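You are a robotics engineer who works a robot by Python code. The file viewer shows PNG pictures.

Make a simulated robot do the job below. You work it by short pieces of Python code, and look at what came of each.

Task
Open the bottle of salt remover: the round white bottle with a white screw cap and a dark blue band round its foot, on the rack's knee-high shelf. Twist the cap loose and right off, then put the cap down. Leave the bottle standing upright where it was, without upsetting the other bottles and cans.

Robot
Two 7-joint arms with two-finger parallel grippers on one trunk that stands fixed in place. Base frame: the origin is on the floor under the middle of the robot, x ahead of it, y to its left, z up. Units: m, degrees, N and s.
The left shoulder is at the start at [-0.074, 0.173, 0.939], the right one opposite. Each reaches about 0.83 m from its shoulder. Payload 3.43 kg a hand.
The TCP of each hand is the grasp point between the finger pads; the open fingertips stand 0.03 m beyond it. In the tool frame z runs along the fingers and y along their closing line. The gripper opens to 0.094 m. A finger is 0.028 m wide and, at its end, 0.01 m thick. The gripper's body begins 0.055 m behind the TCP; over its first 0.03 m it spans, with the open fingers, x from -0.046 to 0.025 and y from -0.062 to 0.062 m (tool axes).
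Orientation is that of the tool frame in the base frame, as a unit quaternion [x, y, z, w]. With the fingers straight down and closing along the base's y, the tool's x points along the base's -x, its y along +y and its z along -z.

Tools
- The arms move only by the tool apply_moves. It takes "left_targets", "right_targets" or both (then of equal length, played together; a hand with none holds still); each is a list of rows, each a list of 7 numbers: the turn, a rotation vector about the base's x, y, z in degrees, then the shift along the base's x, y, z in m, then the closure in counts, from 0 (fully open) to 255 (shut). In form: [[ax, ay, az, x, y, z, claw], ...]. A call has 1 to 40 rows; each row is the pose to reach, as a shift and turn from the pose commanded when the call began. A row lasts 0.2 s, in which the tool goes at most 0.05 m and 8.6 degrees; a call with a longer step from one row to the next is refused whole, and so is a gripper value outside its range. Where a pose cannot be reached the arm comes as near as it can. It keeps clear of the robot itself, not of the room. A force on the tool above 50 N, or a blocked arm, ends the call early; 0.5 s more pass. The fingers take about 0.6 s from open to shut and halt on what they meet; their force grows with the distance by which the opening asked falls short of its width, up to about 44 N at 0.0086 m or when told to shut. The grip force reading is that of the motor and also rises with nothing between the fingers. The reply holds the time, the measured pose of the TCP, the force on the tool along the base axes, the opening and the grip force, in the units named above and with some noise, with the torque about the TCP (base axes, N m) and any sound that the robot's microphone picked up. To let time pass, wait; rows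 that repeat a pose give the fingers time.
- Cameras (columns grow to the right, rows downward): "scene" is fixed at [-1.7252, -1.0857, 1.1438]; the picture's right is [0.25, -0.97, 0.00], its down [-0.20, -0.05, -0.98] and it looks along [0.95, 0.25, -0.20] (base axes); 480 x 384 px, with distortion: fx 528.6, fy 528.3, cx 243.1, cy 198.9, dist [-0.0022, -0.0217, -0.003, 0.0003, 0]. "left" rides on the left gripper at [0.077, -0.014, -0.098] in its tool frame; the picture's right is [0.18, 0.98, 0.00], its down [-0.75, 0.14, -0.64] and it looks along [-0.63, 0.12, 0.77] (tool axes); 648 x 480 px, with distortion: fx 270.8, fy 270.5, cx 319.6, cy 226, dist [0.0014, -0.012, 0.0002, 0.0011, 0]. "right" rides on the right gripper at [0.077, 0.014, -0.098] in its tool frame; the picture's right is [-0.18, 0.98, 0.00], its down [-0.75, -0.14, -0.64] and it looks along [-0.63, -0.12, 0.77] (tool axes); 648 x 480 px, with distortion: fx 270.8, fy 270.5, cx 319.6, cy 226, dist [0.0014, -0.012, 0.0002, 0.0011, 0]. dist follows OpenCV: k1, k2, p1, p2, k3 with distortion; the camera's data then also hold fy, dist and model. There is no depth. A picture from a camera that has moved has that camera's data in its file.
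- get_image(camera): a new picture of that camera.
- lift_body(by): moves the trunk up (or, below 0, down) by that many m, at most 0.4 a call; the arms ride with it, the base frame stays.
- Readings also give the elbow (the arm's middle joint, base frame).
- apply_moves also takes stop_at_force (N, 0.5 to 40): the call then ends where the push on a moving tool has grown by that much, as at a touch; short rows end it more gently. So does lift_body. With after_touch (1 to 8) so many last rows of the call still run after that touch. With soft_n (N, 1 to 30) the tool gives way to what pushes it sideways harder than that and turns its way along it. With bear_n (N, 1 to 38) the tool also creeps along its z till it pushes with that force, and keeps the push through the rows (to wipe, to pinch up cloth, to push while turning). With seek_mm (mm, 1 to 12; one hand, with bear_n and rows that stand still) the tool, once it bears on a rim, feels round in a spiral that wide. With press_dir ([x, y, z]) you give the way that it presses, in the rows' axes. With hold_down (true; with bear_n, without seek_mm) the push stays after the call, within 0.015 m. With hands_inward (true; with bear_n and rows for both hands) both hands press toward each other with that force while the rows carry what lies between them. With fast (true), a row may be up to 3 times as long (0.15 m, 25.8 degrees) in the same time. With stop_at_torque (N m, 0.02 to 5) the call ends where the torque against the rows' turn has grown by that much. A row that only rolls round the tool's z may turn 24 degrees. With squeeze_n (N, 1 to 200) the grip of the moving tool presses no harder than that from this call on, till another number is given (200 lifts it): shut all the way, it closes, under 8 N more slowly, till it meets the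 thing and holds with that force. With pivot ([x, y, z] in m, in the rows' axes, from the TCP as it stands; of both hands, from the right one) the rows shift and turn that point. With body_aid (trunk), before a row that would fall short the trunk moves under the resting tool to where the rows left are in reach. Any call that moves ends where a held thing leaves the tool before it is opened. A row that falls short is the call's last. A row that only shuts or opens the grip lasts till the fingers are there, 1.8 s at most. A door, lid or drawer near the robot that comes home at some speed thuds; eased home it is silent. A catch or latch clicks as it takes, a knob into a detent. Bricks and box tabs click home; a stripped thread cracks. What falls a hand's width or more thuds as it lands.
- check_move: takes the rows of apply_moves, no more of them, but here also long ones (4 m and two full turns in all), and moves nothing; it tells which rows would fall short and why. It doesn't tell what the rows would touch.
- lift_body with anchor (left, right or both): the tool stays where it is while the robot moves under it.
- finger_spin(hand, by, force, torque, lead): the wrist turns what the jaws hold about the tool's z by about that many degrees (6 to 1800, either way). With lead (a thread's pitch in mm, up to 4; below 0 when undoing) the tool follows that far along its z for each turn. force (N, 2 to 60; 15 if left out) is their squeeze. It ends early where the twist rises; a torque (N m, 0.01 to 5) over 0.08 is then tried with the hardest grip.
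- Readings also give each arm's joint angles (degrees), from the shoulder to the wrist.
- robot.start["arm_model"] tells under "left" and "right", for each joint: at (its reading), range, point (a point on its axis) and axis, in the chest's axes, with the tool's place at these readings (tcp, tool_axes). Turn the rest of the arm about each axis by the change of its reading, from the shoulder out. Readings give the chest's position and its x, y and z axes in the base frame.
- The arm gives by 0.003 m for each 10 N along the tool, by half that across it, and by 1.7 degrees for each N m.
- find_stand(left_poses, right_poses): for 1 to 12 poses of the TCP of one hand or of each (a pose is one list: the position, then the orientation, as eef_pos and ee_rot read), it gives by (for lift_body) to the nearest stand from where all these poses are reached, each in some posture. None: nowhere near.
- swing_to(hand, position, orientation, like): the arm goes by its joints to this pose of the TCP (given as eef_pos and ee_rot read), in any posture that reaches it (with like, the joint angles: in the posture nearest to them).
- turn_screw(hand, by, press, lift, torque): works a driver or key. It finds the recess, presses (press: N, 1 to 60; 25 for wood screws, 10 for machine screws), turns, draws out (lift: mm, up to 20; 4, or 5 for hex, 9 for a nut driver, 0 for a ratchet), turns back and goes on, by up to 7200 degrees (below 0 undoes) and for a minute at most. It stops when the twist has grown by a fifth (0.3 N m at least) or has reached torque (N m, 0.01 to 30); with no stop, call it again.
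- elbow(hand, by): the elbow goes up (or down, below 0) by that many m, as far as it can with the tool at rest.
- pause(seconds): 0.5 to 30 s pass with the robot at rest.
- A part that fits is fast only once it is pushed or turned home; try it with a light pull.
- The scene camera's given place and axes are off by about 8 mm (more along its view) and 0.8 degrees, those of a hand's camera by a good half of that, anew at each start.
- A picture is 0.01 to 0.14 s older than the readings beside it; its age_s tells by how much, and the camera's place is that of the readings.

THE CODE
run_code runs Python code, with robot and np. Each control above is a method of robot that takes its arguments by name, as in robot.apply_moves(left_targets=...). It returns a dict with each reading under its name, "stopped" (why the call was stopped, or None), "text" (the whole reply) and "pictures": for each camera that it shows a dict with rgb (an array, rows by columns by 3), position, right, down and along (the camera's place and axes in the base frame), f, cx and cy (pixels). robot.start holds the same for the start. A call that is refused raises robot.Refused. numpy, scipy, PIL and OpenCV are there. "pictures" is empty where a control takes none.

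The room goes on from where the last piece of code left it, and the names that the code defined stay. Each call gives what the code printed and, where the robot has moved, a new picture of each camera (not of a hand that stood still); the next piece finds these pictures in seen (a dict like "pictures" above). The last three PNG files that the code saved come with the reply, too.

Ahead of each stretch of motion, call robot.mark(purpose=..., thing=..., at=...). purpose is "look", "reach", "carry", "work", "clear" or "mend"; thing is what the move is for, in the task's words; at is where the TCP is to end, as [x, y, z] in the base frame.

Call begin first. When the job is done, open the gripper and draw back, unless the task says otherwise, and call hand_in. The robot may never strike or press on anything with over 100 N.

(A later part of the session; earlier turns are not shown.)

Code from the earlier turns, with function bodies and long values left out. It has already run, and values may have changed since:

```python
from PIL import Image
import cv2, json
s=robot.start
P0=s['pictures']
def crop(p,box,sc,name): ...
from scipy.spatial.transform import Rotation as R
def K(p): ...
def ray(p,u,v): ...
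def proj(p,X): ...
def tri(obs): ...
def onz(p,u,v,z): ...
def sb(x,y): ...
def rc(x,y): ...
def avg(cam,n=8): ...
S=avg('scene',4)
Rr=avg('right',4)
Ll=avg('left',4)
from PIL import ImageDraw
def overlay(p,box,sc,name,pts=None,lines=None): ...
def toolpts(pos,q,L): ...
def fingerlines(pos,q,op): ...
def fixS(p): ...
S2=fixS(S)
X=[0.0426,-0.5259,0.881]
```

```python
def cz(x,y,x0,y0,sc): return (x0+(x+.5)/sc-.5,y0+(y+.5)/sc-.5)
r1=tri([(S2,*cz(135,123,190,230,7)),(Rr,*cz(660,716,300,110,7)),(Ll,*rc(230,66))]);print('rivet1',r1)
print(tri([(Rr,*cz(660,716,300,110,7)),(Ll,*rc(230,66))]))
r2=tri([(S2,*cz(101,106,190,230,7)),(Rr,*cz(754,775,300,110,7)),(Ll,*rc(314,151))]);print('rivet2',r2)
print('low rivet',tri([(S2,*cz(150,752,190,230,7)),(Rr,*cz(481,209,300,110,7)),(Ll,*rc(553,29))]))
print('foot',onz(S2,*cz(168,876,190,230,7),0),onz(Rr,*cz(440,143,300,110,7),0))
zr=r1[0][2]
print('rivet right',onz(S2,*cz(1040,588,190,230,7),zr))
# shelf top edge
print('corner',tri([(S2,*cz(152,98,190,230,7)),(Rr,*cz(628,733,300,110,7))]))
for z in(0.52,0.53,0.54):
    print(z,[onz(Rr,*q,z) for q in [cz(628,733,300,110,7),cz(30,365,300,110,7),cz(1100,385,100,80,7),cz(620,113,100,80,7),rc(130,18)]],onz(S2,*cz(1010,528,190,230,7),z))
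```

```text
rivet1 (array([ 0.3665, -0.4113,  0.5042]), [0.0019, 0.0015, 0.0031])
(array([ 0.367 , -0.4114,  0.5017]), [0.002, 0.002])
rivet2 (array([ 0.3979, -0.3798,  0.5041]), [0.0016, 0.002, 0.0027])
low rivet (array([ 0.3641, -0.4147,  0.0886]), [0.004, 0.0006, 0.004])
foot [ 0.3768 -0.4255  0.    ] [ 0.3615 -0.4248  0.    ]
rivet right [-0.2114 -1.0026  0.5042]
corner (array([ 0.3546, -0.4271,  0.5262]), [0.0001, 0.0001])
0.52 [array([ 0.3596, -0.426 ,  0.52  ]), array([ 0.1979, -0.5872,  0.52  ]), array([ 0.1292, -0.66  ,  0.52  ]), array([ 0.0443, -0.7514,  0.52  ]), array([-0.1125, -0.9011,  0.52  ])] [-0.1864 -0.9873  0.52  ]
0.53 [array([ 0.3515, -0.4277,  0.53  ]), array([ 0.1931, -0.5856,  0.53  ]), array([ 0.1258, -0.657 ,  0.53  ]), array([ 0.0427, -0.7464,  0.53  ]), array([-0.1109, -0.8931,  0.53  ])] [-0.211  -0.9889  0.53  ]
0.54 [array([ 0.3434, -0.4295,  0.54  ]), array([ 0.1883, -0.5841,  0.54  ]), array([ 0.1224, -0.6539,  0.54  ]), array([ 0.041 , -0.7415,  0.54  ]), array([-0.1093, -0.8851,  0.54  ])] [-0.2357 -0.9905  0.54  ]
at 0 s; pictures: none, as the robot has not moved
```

```python
from scipy.optimize import least_squares
a_=np.radians(45.4);U=np.array([np.cos(a_),np.sin(a_),0]);N=np.array([np.sin(a_),-np.cos(a_),0]);Z=np.array([0,0,1.])
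D0=N@np.array([0.3546,-0.4271,0]);ZS=0.526
def rk(X): X=np.array(X);return np.array([X@U,X@N-D0,X[...,2]]).T
def wk(u,n,z): return u*U+(n+D0)*N+z*Z
def A7(x,y): return cz(x,y,100,80,7)
def C12(x,y): return cz(x,y,235,195,12)
def sdist(p,uv,c):
    o,d=ray(p,*uv);d2=d[:2]/np.linalg.norm(d[:2]);w=np.array(c[:2])-o[:2]
    return abs(d2[0]*w[1]-d2[1]*w[0])
def fitcyl(obs,x0):
    r=least_squares(lambda x:[sdist(p,uv,x)-x[2] for p,uv in obs],x0);return r.x,r.fun
print('salt',f1:=fitcyl([(Rr,A7(450,384)),(Rr,A7(600,255)),(Rr,A7(815,405)),(Rr,A7(700,570)),(S2,C12(360,500)),(S2,C12(363,820))],[.09,-.74,.027]),rk([*f1[0][:2],0]))
print('green',f2:=fitcyl([(Rr,A7(100,210)),(Rr,A7(340,75)),(Rr,A7(540,295)),(Rr,A7(200,578)),(S2,C12(486,300)),(S2,C12(682,260))],[.045,-.785,.027]),rk([*f2[0][:2],0]))
print('small',f3:=fitcyl([(Rr,A7(1060,460)),(Rr,A7(1000,605)),(Rr,A7(1195,500)),(Rr,A7(1140,670)),(S2,C12(172,600)),(S2,C12(280,600))],[.15,-.655,.016]),rk([*f3[0][:2],0]))
def circ(c,r,z,n=40):
    t=np.linspace(0,2*np.pi,n);return np.c_[c[0]+r*np.cos(t),c[1]+r*np.sin(t),np.full(n,z)]
b,g,sm=f1[0],f2[0],f3[0]
L=[circ(b,b[2],ZS),circ(b,b[2],.67),circ(b,.015,.715),circ(b,.015,.693),circ(g,g[2],ZS),circ(g,g[2],.745),circ(sm,sm[2],ZS),circ(sm,.01,.667),np.array([wk(u,0,ZS) for u in np.linspace(-.8,-.05,20)])]
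overlay(Rr,(40,60,280,230),5,'a.png',lines=L)
overlay(S2,(235,195,315,290),12,'b.png',lines=L)
# upper shelf
def onplane(p,u,v,n=0):
    o,d=ray(p,u,v);return o+d*(D0+n-o@N)/(d@N)
for q in[(740,228),(738,292),(200,158),(200,205)]: print(rk(onplane(S2,*cz(*q,190,110,5))))
```

```text
salt (array([ 0.0918, -0.7423,  0.028 ]), array([ 0.    , -0.    , -0.0008,  0.0008,  0.001 , -0.001 ])) [-0.4641  0.0341  0.    ]
green (array([ 0.0476, -0.7873,  0.028 ]), array([-0.0006,  0.0004,  0.0004, -0.0005,  0.0002,  0.0002])) [-0.5272  0.0343  0.    ]
small (array([ 0.1521, -0.6576,  0.0172]), array([ 0.001 , -0.0008,  0.    ,  0.0002, -0.0003, -0.0002])) [-0.3614  0.0177  0.    ]
[-0.8348 -0.      0.9782]
[-0.8351  0.      0.9413]
[-0.2147  0.      0.9736]
[-0.2144 -0.      0.9374]
at 0 s; pictures: a.png, b.png
```

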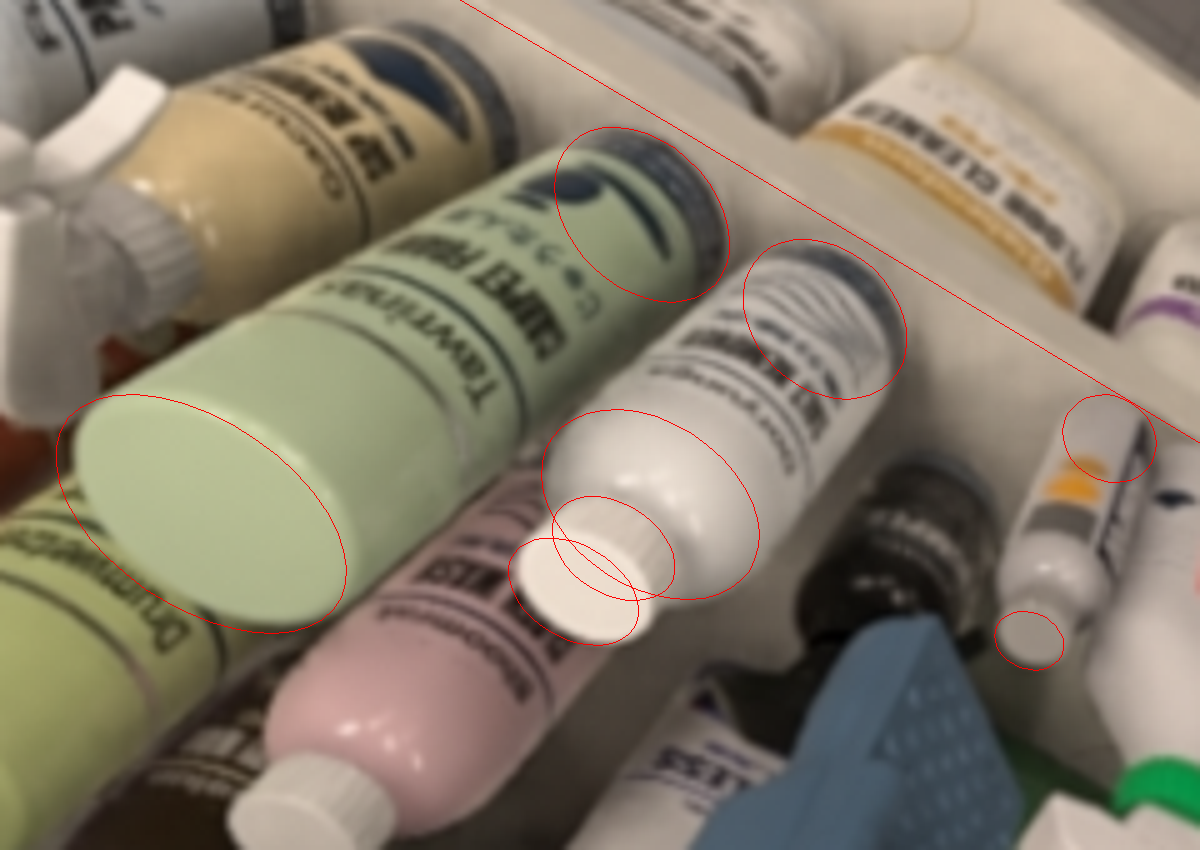

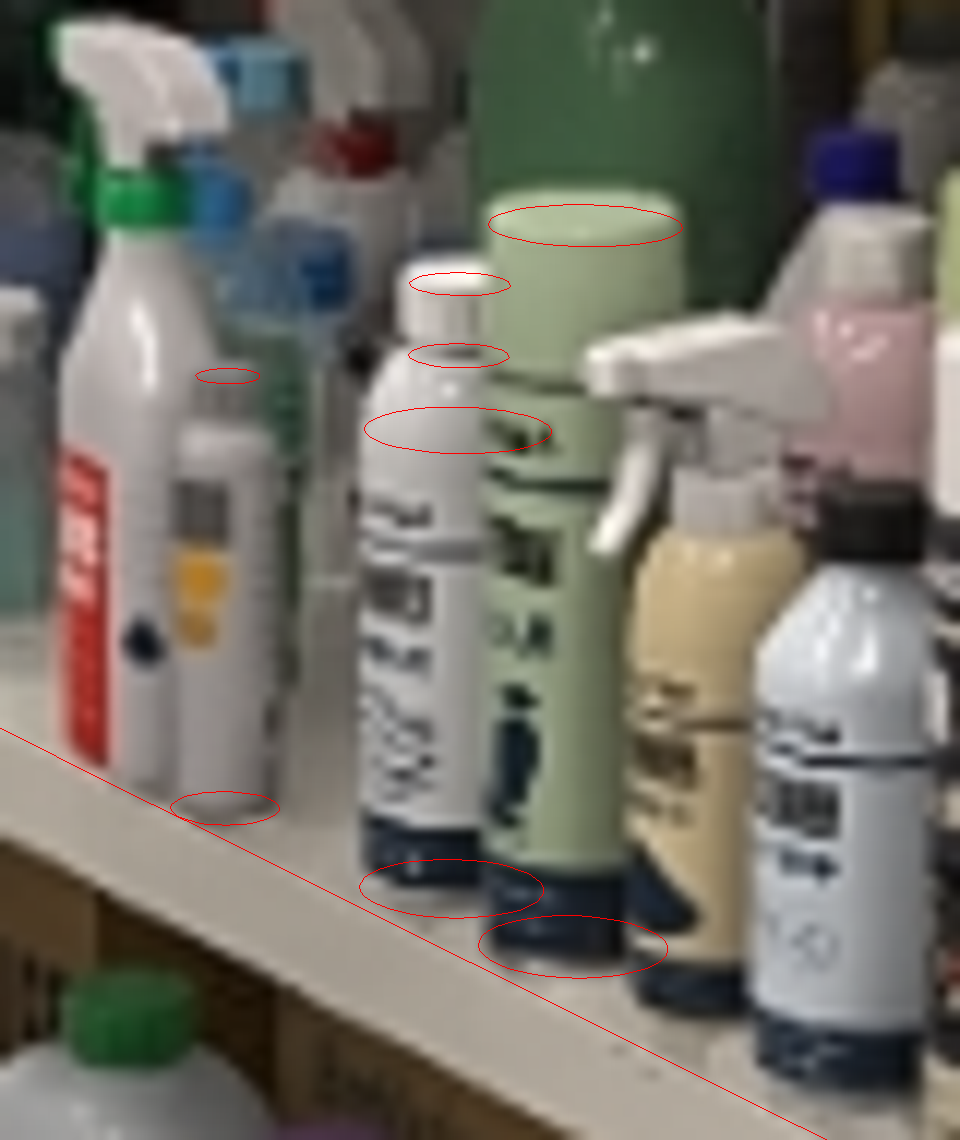

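```python
def intool(p,pos,q):
    r=R.from_quat(q).inv();p=dict(p);p['position']=r.apply(np.array(p['position'])-pos)
    for k in('right','down','along'):p[k]=r.apply(p[k])
    return p
Rt=intool(Rr,s['right_eef_pos'],s['right_ee_rot']);Lt=intool(Ll,s['left_eef_pos'],s['left_ee_rot'])
print(Rt['position'],Lt['position'])
h2=lambda x,y:cz(x,y,0,0,2)
def onx(p,uv,x):
    o,d=ray(p,*uv);return o+d*(x-o[0])/d[0]
for n,a,c in [('railFL',(283,612),(245,521)),('railFR',(965,530),(1040,613)),('railBL',(208,745),(128,690)),('railBR',(1050,668),(1142,770)),('s1',(300,659),(285,595)),('s2',(426,645),(477,615)),('s3',(770,608),(884,655)),('s4',(928,591),(1028,668)),('stepRi',(872,352),(902,417)),('stepRo',(905,355),(925,425)),('baseR',(995,492),(1030,580)),('tipRi',(808,305),(832,350)),('tipRo',(843,308),(858,354)),('tipLi',(455,366),(452,282)),('tipRi low',(805,393),(793,430))]:
    print(n,tri([(Rt,*h2(*a)),(Lt,*h2(*c))]),onx(Rt,h2(*a),.014),onx(Lt,h2(*c),.014))
crop(Rr,(180,120,330,290),7,'a.png')
crop(S,(205,185,285,275),12,'b.png')
```

```text
[ 0.0782  0.0147 -0.0957] [ 0.0767 -0.0136 -0.0972]
railFL (array([ 0.0123, -0.0578, -0.0449]), [0.0008, 0.0008]) [ 0.014  -0.0565 -0.0452] [ 0.014  -0.0563 -0.0473]
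railFR (array([ 0.0367,  0.0364, -0.0639]), [0.001, 0.001]) [ 0.014   0.0487 -0.0446] [ 0.014   0.0635 -0.0471]
railBL (array([ 0.0136, -0.0562, -0.0682]), [0.0023, 0.0023]) [ 0.014  -0.0564 -0.0659] [ 0.014  -0.0556 -0.0709]
railBR (array([ 0.038 ,  0.0355, -0.0787]), [0.002, 0.002]) [ 0.014   0.0489 -0.0651] [ 0.014   0.0639 -0.0707]
s1 (array([ 0.0171, -0.0448, -0.058 ]), [0.0015, 0.0015]) [ 0.014  -0.0487 -0.0542] [ 0.014  -0.0461 -0.0579]
s2 (array([ 0.0237, -0.0216, -0.0621]), [0.0015, 0.0015]) [ 0.014  -0.0287 -0.054 ] [ 0.014  -0.023  -0.0578]
s3 (array([ 0.0341,  0.0184, -0.0686]), [0.0014, 0.0014]) [ 0.014   0.0202 -0.0537] [ 0.014   0.0326 -0.0575]
s4 (array([ 0.037 ,  0.0308, -0.0703]), [0.0014, 0.0014]) [ 0.014   0.0403 -0.0537] [ 0.014   0.0551 -0.0573]
stepRi (array([ 0.0286,  0.0432, -0.0184]), [0.0, 0.0]) [0.014  0.0516 0.0042] [0.014  0.0604 0.0054]
stepRo (array([ 0.0273,  0.0485, -0.0183]), [0.0003, 0.0003]) [0.014  0.0571 0.0012] [0.014  0.0655 0.0035]
baseR (array([ 0.0318,  0.044 , -0.0554]), [0.0008, 0.0008]) [ 0.014   0.0557 -0.0383] [ 0.014   0.0658 -0.0403]
tipRi (array([0.0248, 0.0397, 0.01  ]), [0.0006, 0.0006]) [0.014  0.0445 0.0296] [0.014  0.0513 0.034 ]
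tipRo (array([0.0237, 0.0465, 0.0104]), [0.0016, 0.0016]) [0.014  0.0516 0.0252] [0.014  0.059  0.0343]
tipLi (array([ 0.0133, -0.0498,  0.0338]), [0.0015, 0.0015]) [ 0.014  -0.0474  0.029 ] [ 0.014  -0.0504  0.0357]
tipRi low (array([0.0017, 0.0395, 0.0108]), [0.0002, 0.0002]) [ 0.014   0.0355 -0.0067] [ 0.014   0.0309 -0.0066]
at 0 s; pictures: a.png, b.png
```

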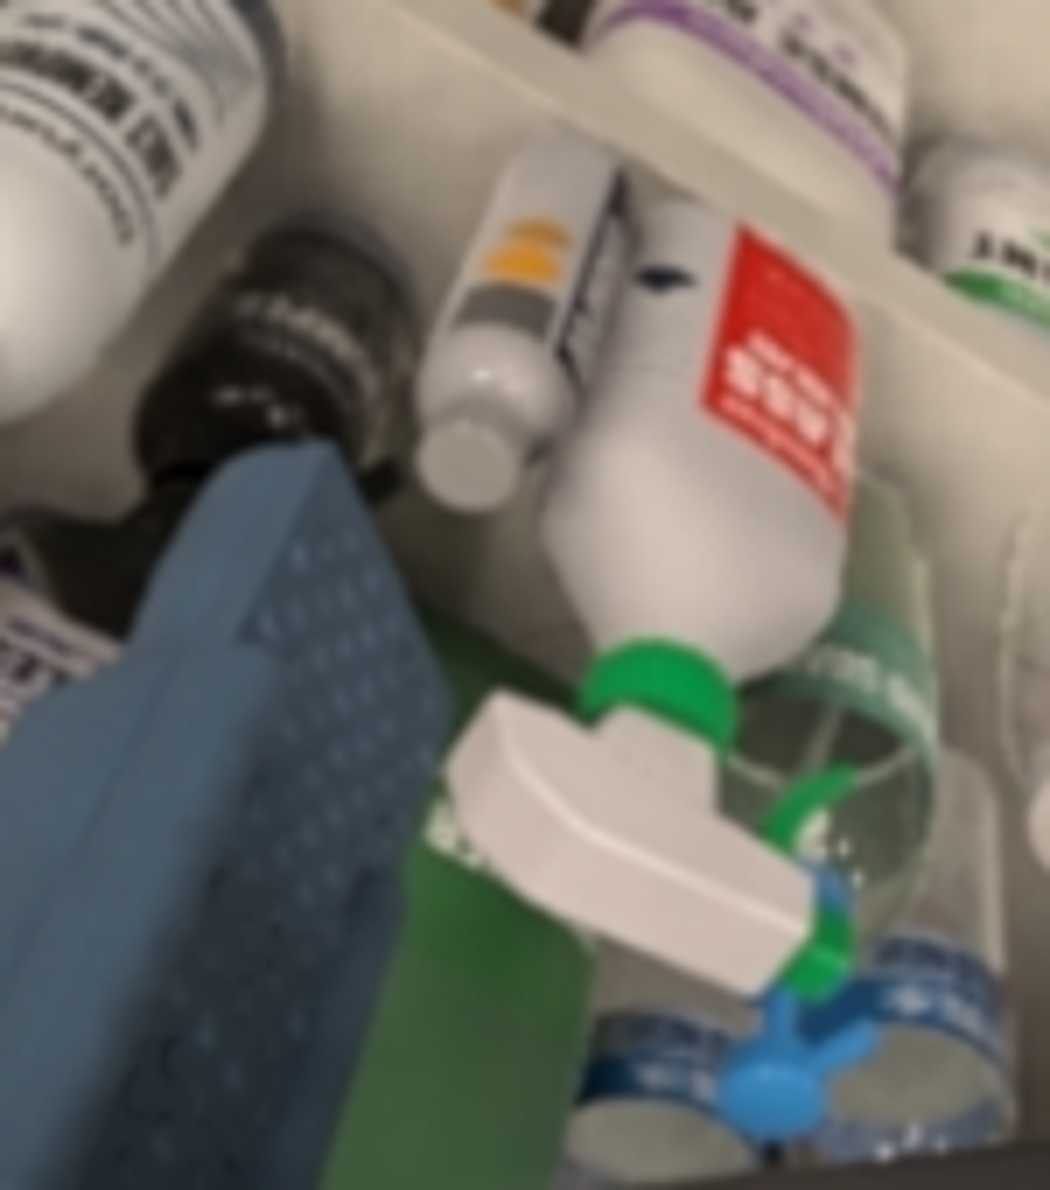

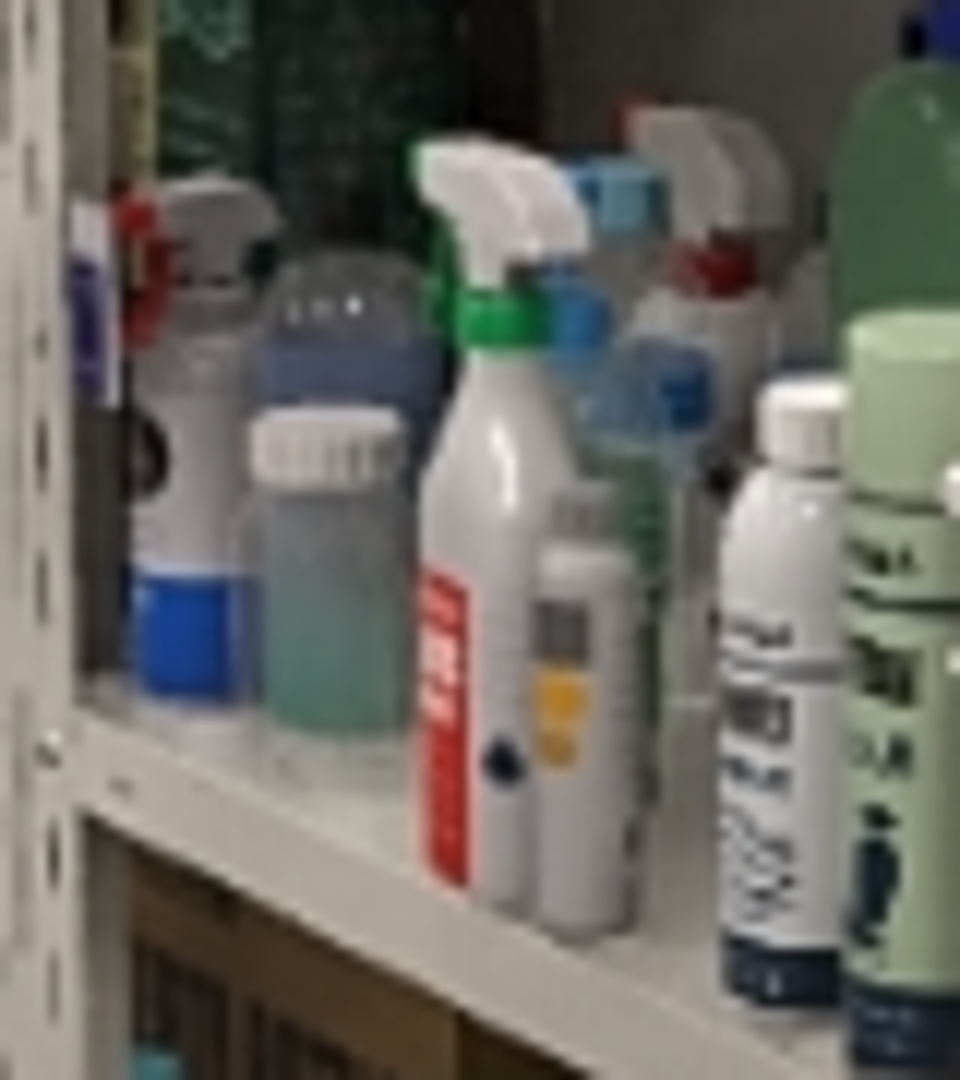

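```python
A2=lambda x,y:cz(x,y,180,120,7);B2=lambda x,y:cz(x,y,205,185,12)
for n,a,c in[('nozzle',(830,960),(418,165)),('head rear',(475,735),(570,255)),('collar',(658,690),(505,318))]:
    X,e=tri([(Rr,*A2(*a)),(S2,*B2(*c))]);print(n,rk(X),e)
print('black foot front',rk(onz(Rr,*A2(360,222),ZS)),rk(onz(Rr,*A2(418,310),ZS)),rk(onz(Rr,*A2(265,232),ZS)),'trigger',[rk(onz(Rr,*A2(385,475),z)) for z in(.62,.65,.68)])
print('pink',rk([0.1419,-0.8568,0.7266]),'jar',rk([0.2843,-0.5355,0.6543]))
print('spray foot',rk(onz(Rr,*A2(650,205),ZS)),rk(onz(Rr,*A2(740,225),ZS)),rk(onz(Rr,*A2(858,330),ZS)))
print('bluefoot front',rk(onz(Rr,*cz(515,752,300,110,7),ZS)),'teal',rk(onz(Rr,*cz(330,720,300,110,7),ZS)))
# kinematics
AM=s['arm_model']
def chest(st): return np.array(st['chest position']),np.array(st['chest axes']).T
def fk(h,q,ch):
    m=AM[h];Rm=np.eye(3);t=np.zeros(3);pts=[]
    for i in range(7):
        p=np.array(m['point'][i]);ax=np.array(m['axis'][i]);ax=ax/np.linalg.norm(ax)
        pts.append(Rm@p+t)
        Ri=R.from_rotvec(ax*np.radians(q[i]-m['at'][i])).as_matrix()
        t=t+Rm@(p-Ri@p);Rm=Rm@Ri
    c,C=ch
    return c+C@(Rm@np.array(m['tcp'])+t),C@Rm@np.array(m['tool_axes']).T,c+np.array(pts)@C.T
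def ik(h,pos,rot,q0,ch,w=2e-5):
    lo,hi=np.array(AM[h]['range']).T;q0=np.clip(q0,lo+1e-3,hi-1e-3)
    def f(q):
        p,M,_=fk(h,q,ch)
        return np.r_[p-pos,0.2*(R.from_matrix(M)*rot.inv()).as_rotvec(),w*(q-q0)]
    r=least_squares(f,q0,bounds=(lo,hi));return r.x,np.linalg.norm(r.fun[:6])
print(fk('right',s['right_joint angles'],chest(s)))
def box(x,y,z,d=.004):
    g=np.meshgrid(*[np.linspace(a,b,max(2,int(abs(b-a)/d)+1)) for a,b in(x,y,z)],indexing='ij')
    m=np.zeros(g[0].shape,bool);m[[0,-1]]=1;m[:,[0,-1]]=1;m[:,:,[0,-1]]=1
    return np.c_[g[0][m],g[1][m],g[2][m]]
def hand(w,h='right'):
    o=[]
    for sg in(1,-1):
        o+=[box((-.014,.014),(sg*w/2,sg*(w/2+.01)),(.002,.03)),box((-.016,.016),(sg*w/2,sg*(w/2+.015)),(-.075,.002))]
    cy=.014 if h=='right' else -.014
    o+=[box((-.046,.025),(-.056,.056),(-.085,-.055),.008),box((-.046,.04),(-.05,.05),(-.135,-.085),.008),box((.04,.1),(cy-.025,cy+.025),(-.135,-.085),.008),box((-.045,.045),(-.045,.045),(-.25,-.135),.012)]
    return np.vstack(o)
OB={'green':(-.5272,.0343,.028,.748),'small':(-.3614,.0177,.0175,.652),'smallcap':(-.3614,.0177,.011,.67),'spray':(-.32,.025,.025,.69),'sprayneck':(-.312,.02,.018,.77),'head':(-.335,.022,.013,.77),'black':(-.405,.115,.028,.72),'pink':(-.51,.15,.03,.73)}
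def clear(pos,rot,H,OB=OB):
    Q=rk(pos+rot.apply(H));out={}
    for k,(u,n,r,zt) in OB.items():
        dr=np.hypot(Q[:,0]-u,Q[:,1]-n)-r;dz=Q[:,2]-zt
        out[k]=round(1000*float(np.where((dr>0)&(dz>0),np.hypot(dr,dz),np.maximum(dr,dz)).min()),1)
    return out
def rot_side(az,pitch):
    a,p=np.radians([az,pitch]);hd=np.array([np.cos(a),np.sin(a),0])
    z=hd*np.cos(p)-Z*np.sin(p);x=hd*np.sin(p)+Z*np.cos(p)
    return R.from_matrix(np.c_[x,np.cross(z,x),z])
B=np.array([b[0],b[1],0])
H=hand(.068)
for th in(25,30,35,40,45,50):
    for pt in(0,20,35):
        rot=rot_side(-44.6-th,pt);e=.008
        pos=B+Z*.645-rot.apply([0,0,.03-e])
        print(th,pt,clear(pos,rot,H))
```

```text
nozzle [-0.2664  0.0137  0.7574] [0.0008, 0.0008]
head rear [-0.3427  0.0205  0.7388] [0.0023, 0.0023]
collar [-0.3135  0.0133  0.7134] [0.0036, 0.0036]
black foot front [-0.4057  0.0566  0.526 ] [-0.3823  0.0722  0.526 ] [-0.4259  0.0737  0.526 ] trigger [array([-0.3728,  0.0599,  0.62  ]), array([-0.3741,  0.0383,  0.65  ]), array([-0.3754,  0.0167,  0.68  ])]
pink [-0.5104  0.1503  0.7266] jar [-0.1817  0.0261  0.6543]
spray foot [-0.3431  0.0087  0.526 ] [-0.3204  0.0002  0.526 ] [-0.2777  0.009   0.526 ]
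bluefoot front [-0.0797  0.0261  0.526 ] teal [-0.1368  0.0491  0.526 ]
(array([ 0.0433, -0.5262,  0.9112]), array([[-1.    ,  0.0004,  0.0004],
       [ 0.0004,  1.    , -0.    ],
       [-0.0004, -0.    , -1.    ]]), array([[-0.1004, -0.1192,  0.7937],
       [-0.074 , -0.1734,  0.9399],
       [-0.0661, -0.1922,  1.0345],
       [-0.0371, -0.269 ,  1.2476],
       [-0.0071, -0.3636,  1.2258],
       [ 0.0433, -0.5262,  1.1163],
       [ 0.0433, -0.5262,  1.0463]]))
25 0 {'green': -5.1, 'small': 17.9, 'smallcap': 24.4, 'spray': 46.1, 'sprayneck': 57.9, 'head': 44.0, 'black': 31.5, 'pink': 89.4}
25 20 {'green': -8.4, 'small': 19.1, 'smallcap': 22.5, 'spray': 45.7, 'sprayneck': 57.9, 'head': 42.9, 'black': 28.6, 'pink': 85.2}
25 35 {'green': -10.0, 'small': 22.2, 'smallcap': 23.3, 'spray': 45.7, 'sprayneck': 57.9, 'head': 42.9, 'black': 27.2, 'pink': 83.0}
30 0 {'green': -2.1, 'small': 9.7, 'smallcap': 16.2, 'spray': 39.3, 'sprayneck': 50.6, 'head': 36.8, 'black': 29.6, 'pink': 86.4}
30 20 {'green': -5.9, 'small': 10.7, 'smallcap': 14.8, 'spray': 39.2, 'sprayneck': 50.6, 'head': 36.7, 'black': 27.3, 'pink': 82.1}
30 35 {'green': -7.9, 'small': 15.1, 'smallcap': 15.5, 'spray': 39.2, 'sprayneck': 50.6, 'head': 36.7, 'black': 26.2, 'pink': 79.9}
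35 0 {'green': 1.3, 'small': 1.7, 'smallcap': 8.2, 'spray': 31.9, 'sprayneck': 42.5, 'head': 29.9, 'black': 28.3, 'pink': 83.4}
35 20 {'green': -2.8, 'small': 2.6, 'smallcap': 7.7, 'spray': 31.8, 'sprayneck': 42.5, 'head': 29.8, 'black': 26.6, 'pink': 79.1}
35 35 {'green': -5.0, 'small': 7.8, 'smallcap': 8.4, 'spray': 31.8, 'sprayneck': 42.5, 'head': 29.8, 'black': 25.8, 'pink': 76.8}
40 0 {'green': 5.0, 'small': -5.3, 'smallcap': 1.2, 'spray': 23.6, 'sprayneck': 33.4, 'head': 22.4, 'black': 27.6, 'pink': 80.3}
40 20 {'green': 0.7, 'small': -4.9, 'smallcap': 1.1, 'spray': 23.5, 'sprayneck': 33.4, 'head': 22.1, 'black': 26.5, 'pink': 76.0}
40 35 {'green': -1.6, 'small': -0.5, 'smallcap': 1.1, 'spray': 23.5, 'sprayneck': 33.4, 'head': 22.1, 'black': 26.0, 'pink': 73.7}
45 0 {'green': 8.7, 'small': -11.8, 'smallcap': -5.3, 'spray': 14.4, 'sprayneck': 24.9, 'head': 13.8, 'black': 27.4, 'pink': 76.5}
45 20 {'green': 4.4, 'small': -12.5, 'smallcap': -6.0, 'spray': 14.4, 'sprayneck': 23.6, 'head': 13.7, 'black': 27.0, 'pink': 72.2}
45 35 {'green': 2.2, 'small': -0.5, 'smallcap': -6.0, 'spray': 14.4, 'sprayneck': 23.7, 'head': 13.7, 'black': 26.8, 'pink': 70.0}
50 0 {'green': 12.5, 'small': -14.1, 'smallcap': -7.6, 'spray': 6.0, 'sprayneck': 18.1, 'head': 4.7, 'black': 27.9, 'pink': 72.8}
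50 20 {'green': 8.2, 'small': -14.7, 'smallcap': -8.3, 'spray': 4.6, 'sprayneck': 14.3, 'head': 4.7, 'black': 26.7, 'pink': 68.5}
50 35 {'green': 5.9, 'small': -0.5, 'smallcap': -8.4, 'spray': 4.7, 'sprayneck': 15.0, 'head': 4.7, 'black': 24.8, 'pink': 66.3}
at 0 s; pictures: none, as the robot has not moved
```

```python
def topview(p,u0,u1,n0,n1,z,name,res=2500):
    us=np.linspace(u1,u0,int((u1-u0)*res));ns=np.linspace(n1,n0,int((n1-n0)*res))
    uu,nn=np.meshgrid(us,ns);X=uu[...,None]*U+(nn[...,None]+D0)*N+z*Z
    uv=proj(p,X.reshape(-1,3)).reshape(*uu.shape,2).astype(np.float32)
    im=Image.fromarray(cv2.remap(p['rgb'],uv[...,0],uv[...,1],cv2.INTER_CUBIC));d=ImageDraw.Draw(im)
    for u in np.arange(np.ceil(u0*20)/20,u1,.05):
        x=(u1-u)*res;d.line([x,0,x,im.height],fill=(255,0,0));d.text((x+2,im.height-12),'%.2f'%u,fill=(255,0,0))
    for n in np.arange(np.ceil(n0*20)/20,n1,.05):
        y=(n1-n)*res;d.line([0,y,im.width,y],fill=(255,0,0));d.text((2,y+2),'%.2f'%n,fill=(255,0,0))
    im.save(name)
topview(Ll,-.1,.6,-.06,.16,ZS,'a.png',2000)
topview(Rr,-.65,0.02,-.06,.16,ZS,'b.png',2000)
crop(S,(130,150,225,260),10,'c.png')
for u in(-.24,-.13,.0,.17,.3):
    o=[]
    for pt in(90,70,60,50,40,30,20):
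        az=np.degrees(np.arctan2(*(wk(u,.022,0)-np.array([-.074,.173,0]))[[1,0]]))
        rot=rot_side(az,pt);pos=wk(u,.022,ZS+.014)-rot.apply([0,0,.018])
        r=robot.find_stand(left_poses=[[*pos,*rot.as_quat()]])
        o.append((pt,r.get('by') if isinstance(r,dict) else r))
    print(u,o)
print(r)
```

```text
-0.24 [(90, None), (70, None), (60, None), (50, None), (40, None), (30, None), (20, None)]
-0.13 [(90, None), (70, None), (60, None), (50, None), (40, None), (30, -0.2), (20, -0.2)]
0.0 [(90, None), (70, None), (60, None), (50, None), (40, -0.2), (30, -0.2), (20, -0.2)]
0.17 [(90, None), (70, None), (60, None), (50, None), (40, -0.2), (30, -0.2), (20, -0.2)]
0.3 [(90, None), (70, None), (60, None), (50, None), (40, None), (30, -0.2), (20, -0.2)]
{'stopped': None, 'text': 'by: -0.2', 'by': -0.2, 'pictures': {}}
at 0 s; pictures: scene, a.png, b.png, c.png
```

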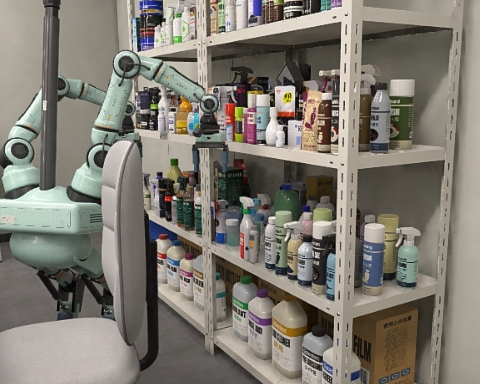

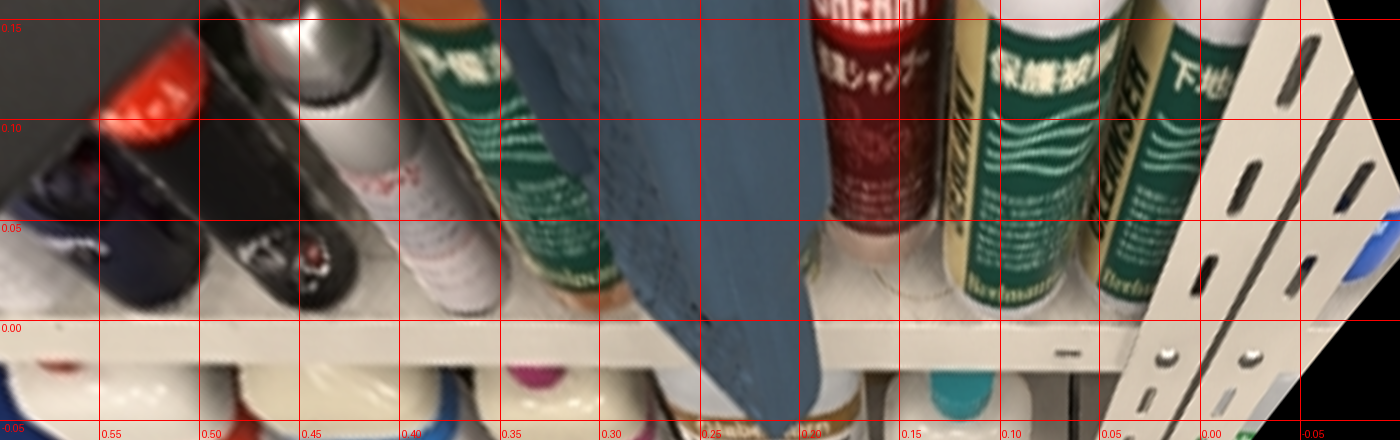

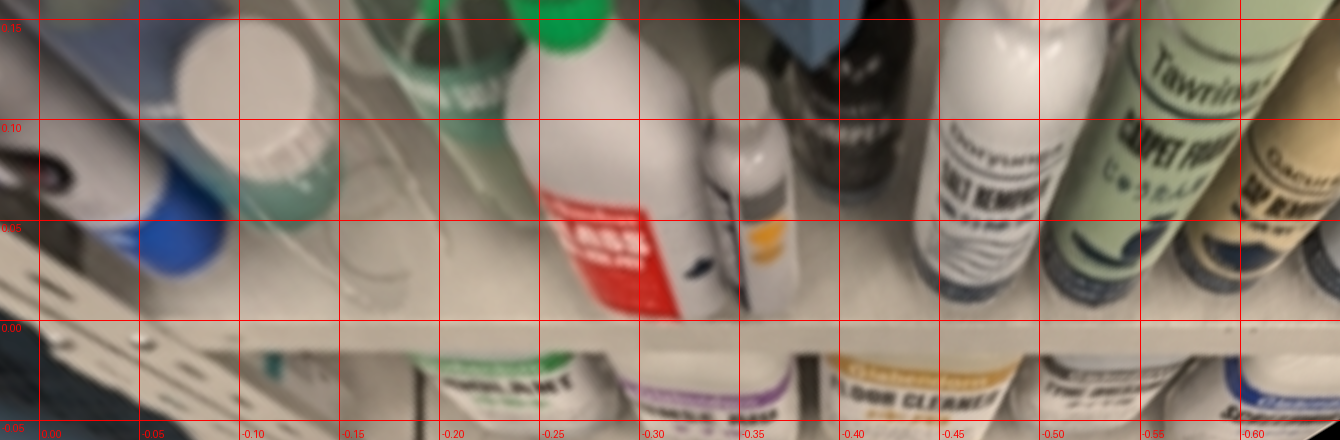

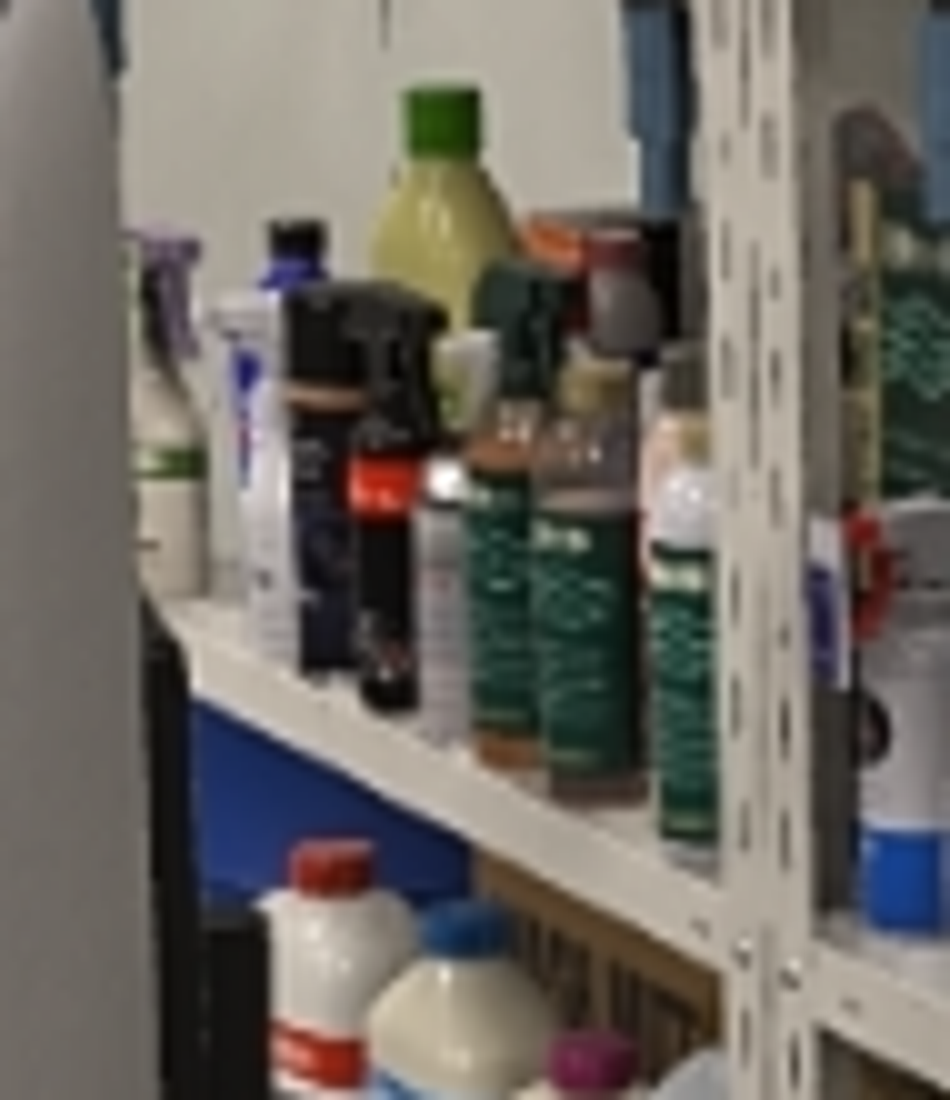

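```python
from scipy.spatial.transform import Slerp
from scipy.interpolate import PchipInterpolator
CMD={h:[np.array(s[h+'_eef_pos']),R.from_quat(s[h+'_ee_rot']),0] for h in('left','right')}
def cnt(w): return float(np.clip(round(255*(1-w/.094)),0,255))
def ease(n,r=.25):
    t=(np.arange(n)+.5)/n;v=np.minimum(1,np.minimum(t,1-t)/r);return np.cumsum(v)/v.sum()
def path(start,wps,n,ts=None,r=.25):
    W=[start]+wps;ts=np.array(ts if ts is not None else np.linspace(0,1,len(W)))
    t=np.clip(ease(n,r),0,1)
    P=PchipInterpolator(ts,np.array([w[0] for w in W]))(t);Q=Slerp(ts,R.concatenate([w[1] for w in W]))(t);G=np.interp(t,ts,[w[2] for w in W])
    return [[P[i],Q[i],float(round(G[i]))] for i in range(n)]
def rows(h,pl,base=None):
    p0,r0,_=base or CMD[h]
    return [[*map(float,(r*r0.inv()).as_rotvec(degrees=True)),*map(float,p-p0),g] for p,r,g in pl]
def steps(start,pl):
    W=[start]+pl
    return max(np.linalg.norm(a[0]-c[0]) for a,c in zip(W,W[1:])),max(np.degrees((a[1]*c[1].inv()).magnitude()) for a,c in zip(W,W[1:]))
def sim(h,pl,q,ch,every=3):
    for i,(p,r,g) in enumerate(pl):
        q,e=ik(h,p,r,np.array(q),ch);pts=fk(h,q,ch)[2]
        if i%every==every-1 or i==len(pl)-1:
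            Hh=hand(.094*(1-g/255),h)
            print(i,q.round(0),'err %.4f'%e,'elb',pts[3].round(2),'wr',pts[5].round(2),'maxn %.3f'%rk(p+r.apply(Hh))[:,1].max(),'clr',min(clear(p,r,Hh).values()))
    return q
OB['black']=(-.405,.082,.025,.72);OB['jar']=(-.181,.028,.027,.657)
TH=38;RG=rot_side(-44.6-TH,0);ZG=.635
PG=B+Z*ZG-RG.apply([0,0,.021])
PRE=PG+RG.apply([0,.015,-.09])
pl=path(CMD['right'],[[np.array([.045,-.585,.76]),Slerp([0,1],R.concatenate([CMD['right'][1],RG]))(.55),cnt(.078)],[PRE,RG,cnt(.066)]],21,[0,.55,1])
print(PG,PRE,steps(CMD['right'],pl))
q=sim('right',pl,s['right_joint angles'],chest(s))
print(robot.check_move(right_targets=rows('right',pl))['text'])
M=np.array([.18,-.34,0]);RM=rot_side(10,0);PM=M+Z*(ZG+.02)-RM.apply([0,0,.021])
pl2=path(pl[-1],[[np.array([.135,-.50,ZG+.02]),rot_side(-36,0),100],[PM,RM,100]],16)
q=sim('right',pl2,q,chest(s))
print(robot.check_move(right_targets=rows('right',pl+pl2))['text'])
pl3=path(CMD['left'],[[M+Z*.75,CMD['left'][1],100]],12)
sim('left',pl3,s['left_joint angles'],chest(s),6)
print(robot.check_move(left_targets=rows('left',pl3))['text'])
print('chair',[onz(S2,135,345,z) for z in(.45,.5,.6,.7)])
```

```text
[ 0.0891 -0.7214  0.635 ] [ 0.0626 -0.6341  0.635 ] (np.float64(0.01918889281892133), np.float64(7.889940059374287))
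2 [ 59. -10.  -9. 113.  -5.  51. -71.] err 0.0000 elb [-0.03 -0.27  1.25] wr [ 0.05 -0.52  1.1 ] maxn -0.077 clr 150.7
5 [ 60.  -6.  -1. 121. -33.  36. -53.] err 0.0000 elb [-0.02 -0.29  1.24] wr [ 0.08 -0.49  1.04] maxn -0.069 clr 118.9
8 [ 58.   4.   3. 130. -90.  35.  -7.] err 0.0000 elb [ 0.01 -0.33  1.21] wr [ 0.1  -0.45  0.96] maxn -0.063 clr 88.9
11 [  56.   21.    2.  133. -127.   58.   18.] err 0.0000 elb [ 0.05 -0.39  1.15] wr [ 0.1  -0.42  0.86] maxn -0.048 clr 69.7
14 [  54.   42.   -4.  127. -143.   82.   21.] err 0.0000 elb [ 0.09 -0.43  1.05] wr [ 0.07 -0.41  0.75] maxn -0.032 clr 48.9
17 [  52.   59.  -11.  115. -151.   97.   18.] err 0.0000 elb [ 0.11 -0.44  0.96] wr [ 0.05 -0.42  0.66] maxn -0.017 clr 28.8
20 [  52.   64.  -14.  110. -153.  100.   16.] err 0.0000 elb [ 0.11 -0.44  0.93] wr [ 0.04 -0.43  0.64] maxn -0.012 clr 25.6
every row is in reach
2 [  50.   65.  -17.  114. -159.  105.   19.] err 0.0000 elb [ 0.12 -0.44  0.92] wr [ 0.02 -0.41  0.64] maxn -0.020 clr 20.2
5 [  29.   77.  -41.  122. -157.  115.   41.] err 0.0000 elb [ 0.19 -0.35  0.87] wr [-0.01 -0.39  0.65] maxn -0.050 clr 59.5
8 [   8.  112.  -65.  124. -130.  115.   78.] err 0.0000 elb [ 0.18 -0.19  0.74] wr [-0.04 -0.38  0.66] maxn -0.078 clr 89.7
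11 [  -7.  118.  -63.  130. -127.  115.   79.] err 0.0513 elb [ 0.17 -0.11  0.74] wr [-0.01 -0.33  0.66] maxn -0.114 clr 115.3
14 [ -19.  118.  -58.  135. -129.  115.   75.] err 0.0871 elb [ 0.17 -0.06  0.76] wr [ 0.   -0.29  0.67] maxn -0.146 clr 153.6
15 [ -20.  118.  -57.  136. -129.  115.   75.] err 0.0893 elb [ 0.17 -0.05  0.76] wr [ 0.   -0.29  0.68] maxn -0.149 clr 156.8
right hand would fall short: row 31, 32, 33, 34, 35, 36, 37 (row 31: joint 2, 6 at its end (1 is at the shoulder); short by 0.007 m and 2.0 degrees; another posture of the arm reaches the last pose; with body_aid the robot looks for a place from which the rows are in reach)
5 [-52.  50.  -1.  83. -23.  59.  63.] err 0.0000 elb [0.13 0.04 1.15] wr [ 0.27 -0.2   1.02] maxn -0.150 clr 296.0
11 [-64.  73.   0.  60. -21.  62.  74.] err 0.0000 elb [ 0.09 -0.08  1.06] wr [ 0.18 -0.34  0.96] maxn -0.113 clr 168.0
every row is in reach
chair [array([-0.4506, -0.4523,  0.45  ]), array([-0.5425, -0.4979,  0.5   ]), array([-0.7262, -0.5892,  0.6   ]), array([-0.9099, -0.6805,  0.7   ])]
at 0 s; pictures: scene
```

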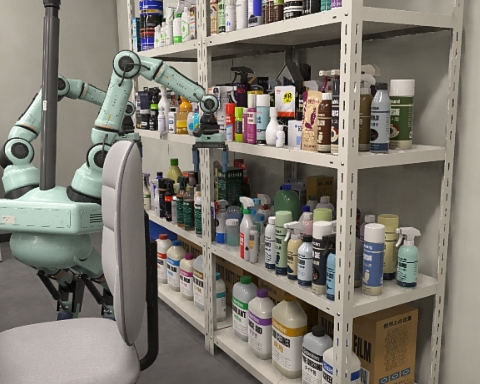

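```python
ch=chest(s)
def family(h,pos,rot,ch,j1s):
    lo,hi=np.array(AM[h]['range']).T;out=[]
    for j1 in j1s:
        found=[]
        for q0 in([60,0,110,-150,90,10],[60,40,110,150,90,10],[60,0,110,20,-90,-150],[60,40,110,-20,-90,150],[90,90,110,90,60,0],[90,90,110,-90,-60,0]):
            def f(x):
                p,Mx,_=fk(h,np.r_[j1,x],ch);return np.r_[p-pos,.2*(R.from_matrix(Mx)*rot.inv()).as_rotvec()]
            r=least_squares(f,q0,bounds=(lo[1:],hi[1:]),max_nfev=40)
            if np.linalg.norm(r.fun)<1e-3 and not any(np.abs(r.x-x).max()<5 for x in found):
                found.append(r.x);q=np.r_[j1,r.x];print('  ',q.round(0),fk(h,q,ch)[2][3].round(2))
print('grasp');family('right',PG,RG,ch,[50,70,90,110,125])
for az,zz in((10,.655),(-15,.655),(30,.655),(30,.76)):
    rm=rot_side(az,0);print('meet',az,zz);family('right',M+Z*zz-rm.apply([0,0,.021]),rm,ch,[70,90,110,125])
```

```text
grasp
   [  50.   66.  -22.   93. -152.   82.   15.] [ 0.11 -0.44  0.92]
   [  50.   66.  -22.   93.   28.  -82. -165.] [ 0.11 -0.44  0.92]
   [ 90.  70.  34.  93.  -7. -90. 156.] [-0.06 -0.5   0.91]
   [110.  98.  73.  93. 144.  76. -59.] [-0.18 -0.45  0.8 ]
   [110.  98.  73.  93. -36. -76. 122.] [-0.18 -0.45  0.8 ]
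meet 10 0.655
   [ 70.  64.  -4. 124.  94. 100. -29.] [ 0.03 -0.48  0.93]
   [  70.   64.   -4.  124.  -86. -100.  151.] [ 0.03 -0.48  0.93]
   [ 90.  65.  16. 124.  85.  81. -29.] [-0.07 -0.5   0.93]
   [ 90.  65.  16. 124. -95. -81. 151.] [-0.07 -0.5   0.93]
   [110.  75.  36. 124.  73.  59. -25.] [-0.17 -0.48  0.91]
   [ 110.   75.   35.  124. -107.  -59.  155.] [-0.17 -0.48  0.91]
   [125.  88.  50. 124.  55.  39. -12.] [-0.25 -0.43  0.86]
   [ 125.   88.   50.  124. -125.  -39.  168.] [-0.25 -0.43  0.86]
meet -15 0.655
   [ 70.  73.   3. 134. 113. 115. -44.] [ 0.03 -0.47  0.87]
   [  70.   73.    3.  134.  -67. -115.  136.] [ 0.03 -0.47  0.87]
   [ 90.  77.  18. 134. 104.  95. -51.] [-0.08 -0.49  0.87]
   [ 90.  77.  18. 134. -76. -95. 129.] [-0.08 -0.49  0.87]
   [110.  86.  33. 134.  97.  72. -56.] [-0.19 -0.46  0.84]
   [110.  86.  33. 134. -83. -72. 124.] [-0.19 -0.46  0.84]
   [125.  98.  42. 134.  91.  52. -57.] [-0.26 -0.41  0.81]
   [125.  98.  42. 134. -89. -52. 123.] [-0.26 -0.41  0.81]
meet 30 0.655
   [ 70.  60.  -4. 113.  77.  93. -16.] [ 0.03 -0.48  0.95]
   [  70.   60.   -4.  113. -103.  -93.  164.] [ 0.03 -0.48  0.95]
   [ 90.  62.  19. 113.  65.  75.  -9.] [-0.06 -0.5   0.95]
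   [  90.   62.   19.  113. -115.  -75.  171.] [-0.06 -0.5   0.95]
   [110.  74.  44. 113.  45.  56.   5.] [-0.17 -0.48  0.91]
   [125.  94.  64. 113.   7.  44.  37.] [-0.25 -0.42  0.84]
meet 30 0.76
   [ 70.  40.  -5. 128.  75.  95. -12.] [ 0.03 -0.46  1.06]
   [  70.   40.   -5.  128. -105.  -95.  168.] [ 0.03 -0.46  1.06]
   [ 90.  42.  18. 128.  69.  81.  -7.] [-0.04 -0.47  1.06]
   [110.  50.  41. 128.  60.  65.   1.] [-0.13 -0.48  1.04]
   [125.  66.  61. 128.  41.  48.  17.] [-0.22 -0.46  0.98]
   [ 125.   66.   61.  128. -139.  -48. -163.] [-0.22 -0.46  0.98]
at 0 s; pictures: none, as the robot has not moved
```

```python
FL=R.from_euler('z',180,degrees=True)
q0=np.array(s['right_joint angles'])
def jsim(h,q0,q1,ch,n=10,w=.094):
    Hh=hand(w,h)
    for t in np.linspace(0,1,n+1):
        p,Mx,pts=fk(h,q0+(q1-q0)*t,ch);r=R.from_matrix(Mx)
        print(' %.1f'%t,p.round(3),'z',Mx[:,2].round(2),'elb',pts[3].round(2),'maxn %.3f'%rk(p+r.apply(Hh))[:,1].max(),min(clear(p,r,Hh).values()))
for nm,rot,qi in[('A',RG,[105,90,60,110,150,90,-50]),('B',RG,[95,72,35,110,-10,-100,150]),('C',RG*FL,[90,70,30,110,-7,-100,-24])]:
    q1,e=ik('right',PRE,rot,np.array(qi,float),ch);print(nm,q1.round(0),e);jsim('right',q0,q1,ch)
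```

```text
A [111.  89.  57. 110. 147.  96. -51.] 9.042695175159764e-07
 0.0 [ 0.043 -0.526  0.911] z [ 0. -0. -1.] elb [-0.04 -0.27  1.25] maxn -0.080 161.7
 0.1 [ 0.089 -0.49   0.854] z [ 0.11  0.27 -0.96] elb [-0.01 -0.31  1.23] maxn -0.056 114.1
 0.2 [ 0.132 -0.453  0.812] z [ 0.28  0.5  -0.82] elb [ 0.01 -0.36  1.19] maxn -0.044 95.7
 0.3 [ 0.174 -0.427  0.785] z [ 0.48  0.63 -0.61] elb [ 0.01 -0.4   1.16] maxn -0.053 81.1
 0.4 [ 0.211 -0.418  0.773] z [ 0.69  0.63 -0.35] elb [ 0.   -0.44  1.11] maxn -0.059 77.7
 0.5 [ 0.239 -0.433  0.768] z [ 0.87  0.48 -0.09] elb [-0.02 -0.47  1.07] maxn -0.035 76.5
 0.6 [ 0.25  -0.47   0.764] z [0.97 0.19 0.13] elb [-0.04 -0.49  1.02] maxn 0.003 54.1
 0.7 [ 0.238 -0.523  0.752] z [ 0.95 -0.18  0.27] elb [-0.07 -0.5   0.97] maxn 0.029 26.4
 0.8 [ 0.2   -0.577  0.727] z [ 0.78 -0.55  0.29] elb [-0.11 -0.5   0.92] maxn 0.028 -16.7
 0.9 [ 0.138 -0.618  0.687] z [ 0.49 -0.85  0.19] elb [-0.15 -0.48  0.88] maxn 0.027 -15.5
 1.0 [ 0.063 -0.634  0.635] z [ 0.13 -0.99  0.  ] elb [-0.18 -0.46  0.84] maxn -0.004 11.7
B [  95.   72.   36.  110.  -12. -106.  152.] 8.672004509993438e-07
 0.0 [ 0.043 -0.526  0.911] z [ 0. -0. -1.] elb [-0.04 -0.27  1.25] maxn -0.080 161.7
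 0.1 [ 0.063 -0.573  0.859] z [ 0.01 -0.15 -0.99] elb [-0.01 -0.31  1.23] maxn -0.047 121.5
 0.2 [ 0.083 -0.611  0.808] z [ 0.05 -0.28 -0.96] elb [ 0.   -0.34  1.21] maxn -0.030 50.8
 0.3 [ 0.101 -0.638  0.759] z [ 0.12 -0.39 -0.91] elb [ 0.01 -0.38  1.18] maxn 0.008 1.6
 0.4 [ 0.118 -0.656  0.715] z [ 0.22 -0.49 -0.84] elb [ 0.01 -0.41  1.14] maxn 0.049 -12.6
 0.5 [ 0.131 -0.666  0.678] z [ 0.31 -0.58 -0.75] elb [ 0.01 -0.44  1.11] maxn 0.072 -12.1
 0.6 [ 0.139 -0.668  0.651] z [ 0.38 -0.67 -0.63] elb [-0.   -0.46  1.07] maxn 0.077 -8.1
 0.7 [ 0.137 -0.667  0.635] z [ 0.42 -0.77 -0.49] elb [-0.02 -0.48  1.02] maxn 0.067 -17.2
 0.8 [ 0.125 -0.661  0.628] z [ 0.39 -0.86 -0.33] elb [-0.04 -0.49  0.98] maxn 0.036 -16.0
 0.9 [ 0.1   -0.651  0.629] z [ 0.3  -0.94 -0.16] elb [-0.06 -0.5   0.94] maxn 0.027 -16.0
 1.0 [ 0.063 -0.634  0.635] z [ 0.13 -0.99  0.  ] elb [-0.09 -0.49  0.9 ] maxn -0.004 11.7
C [  91.   70.   31.  110.   -8. -107.  -23.] 8.509683741748035e-07
 0.0 [ 0.043 -0.526  0.911] z [ 0. -0. -1.] elb [-0.04 -0.27  1.25] maxn -0.080 161.7
 0.1 [ 0.064 -0.573  0.861] z [ 0.01 -0.15 -0.99] elb [-0.02 -0.3   1.23] maxn -0.040 110.6
 0.2 [ 0.083 -0.612  0.812] z [ 0.06 -0.29 -0.96] elb [ 0.   -0.34  1.21] maxn -0.008 76.2
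 0.3 [ 0.102 -0.642  0.766] z [ 0.13 -0.41 -0.9 ] elb [ 0.01 -0.37  1.18] maxn 0.021 41.1
 0.4 [ 0.117 -0.662  0.724] z [ 0.21 -0.52 -0.83] elb [ 0.02 -0.41  1.15] maxn 0.044 8.3
 0.5 [ 0.129 -0.673  0.689] z [ 0.29 -0.61 -0.73] elb [ 0.01 -0.43  1.11] maxn 0.056 -12.1
 0.6 [ 0.135 -0.677  0.662] z [ 0.35 -0.71 -0.61] elb [ 0.01 -0.46  1.07] maxn 0.055 -18.5
 0.7 [ 0.132 -0.675  0.644] z [ 0.38 -0.79 -0.47] elb [-0.01 -0.48  1.03] maxn 0.054 -20.0
 0.8 [ 0.119 -0.668  0.635] z [ 0.36 -0.88 -0.32] elb [-0.02 -0.49  0.99] maxn 0.050 -13.7
 0.9 [ 0.096 -0.655  0.632] z [ 0.27 -0.95 -0.16] elb [-0.04 -0.5   0.95] maxn 0.031 -15.9
 1.0 [ 0.063 -0.634  0.635] z [ 0.13 -0.99  0.  ] elb [-0.07 -0.5   0.91] maxn -0.004 11.7
at 0 s; pictures: none, as the robot has not moved
```

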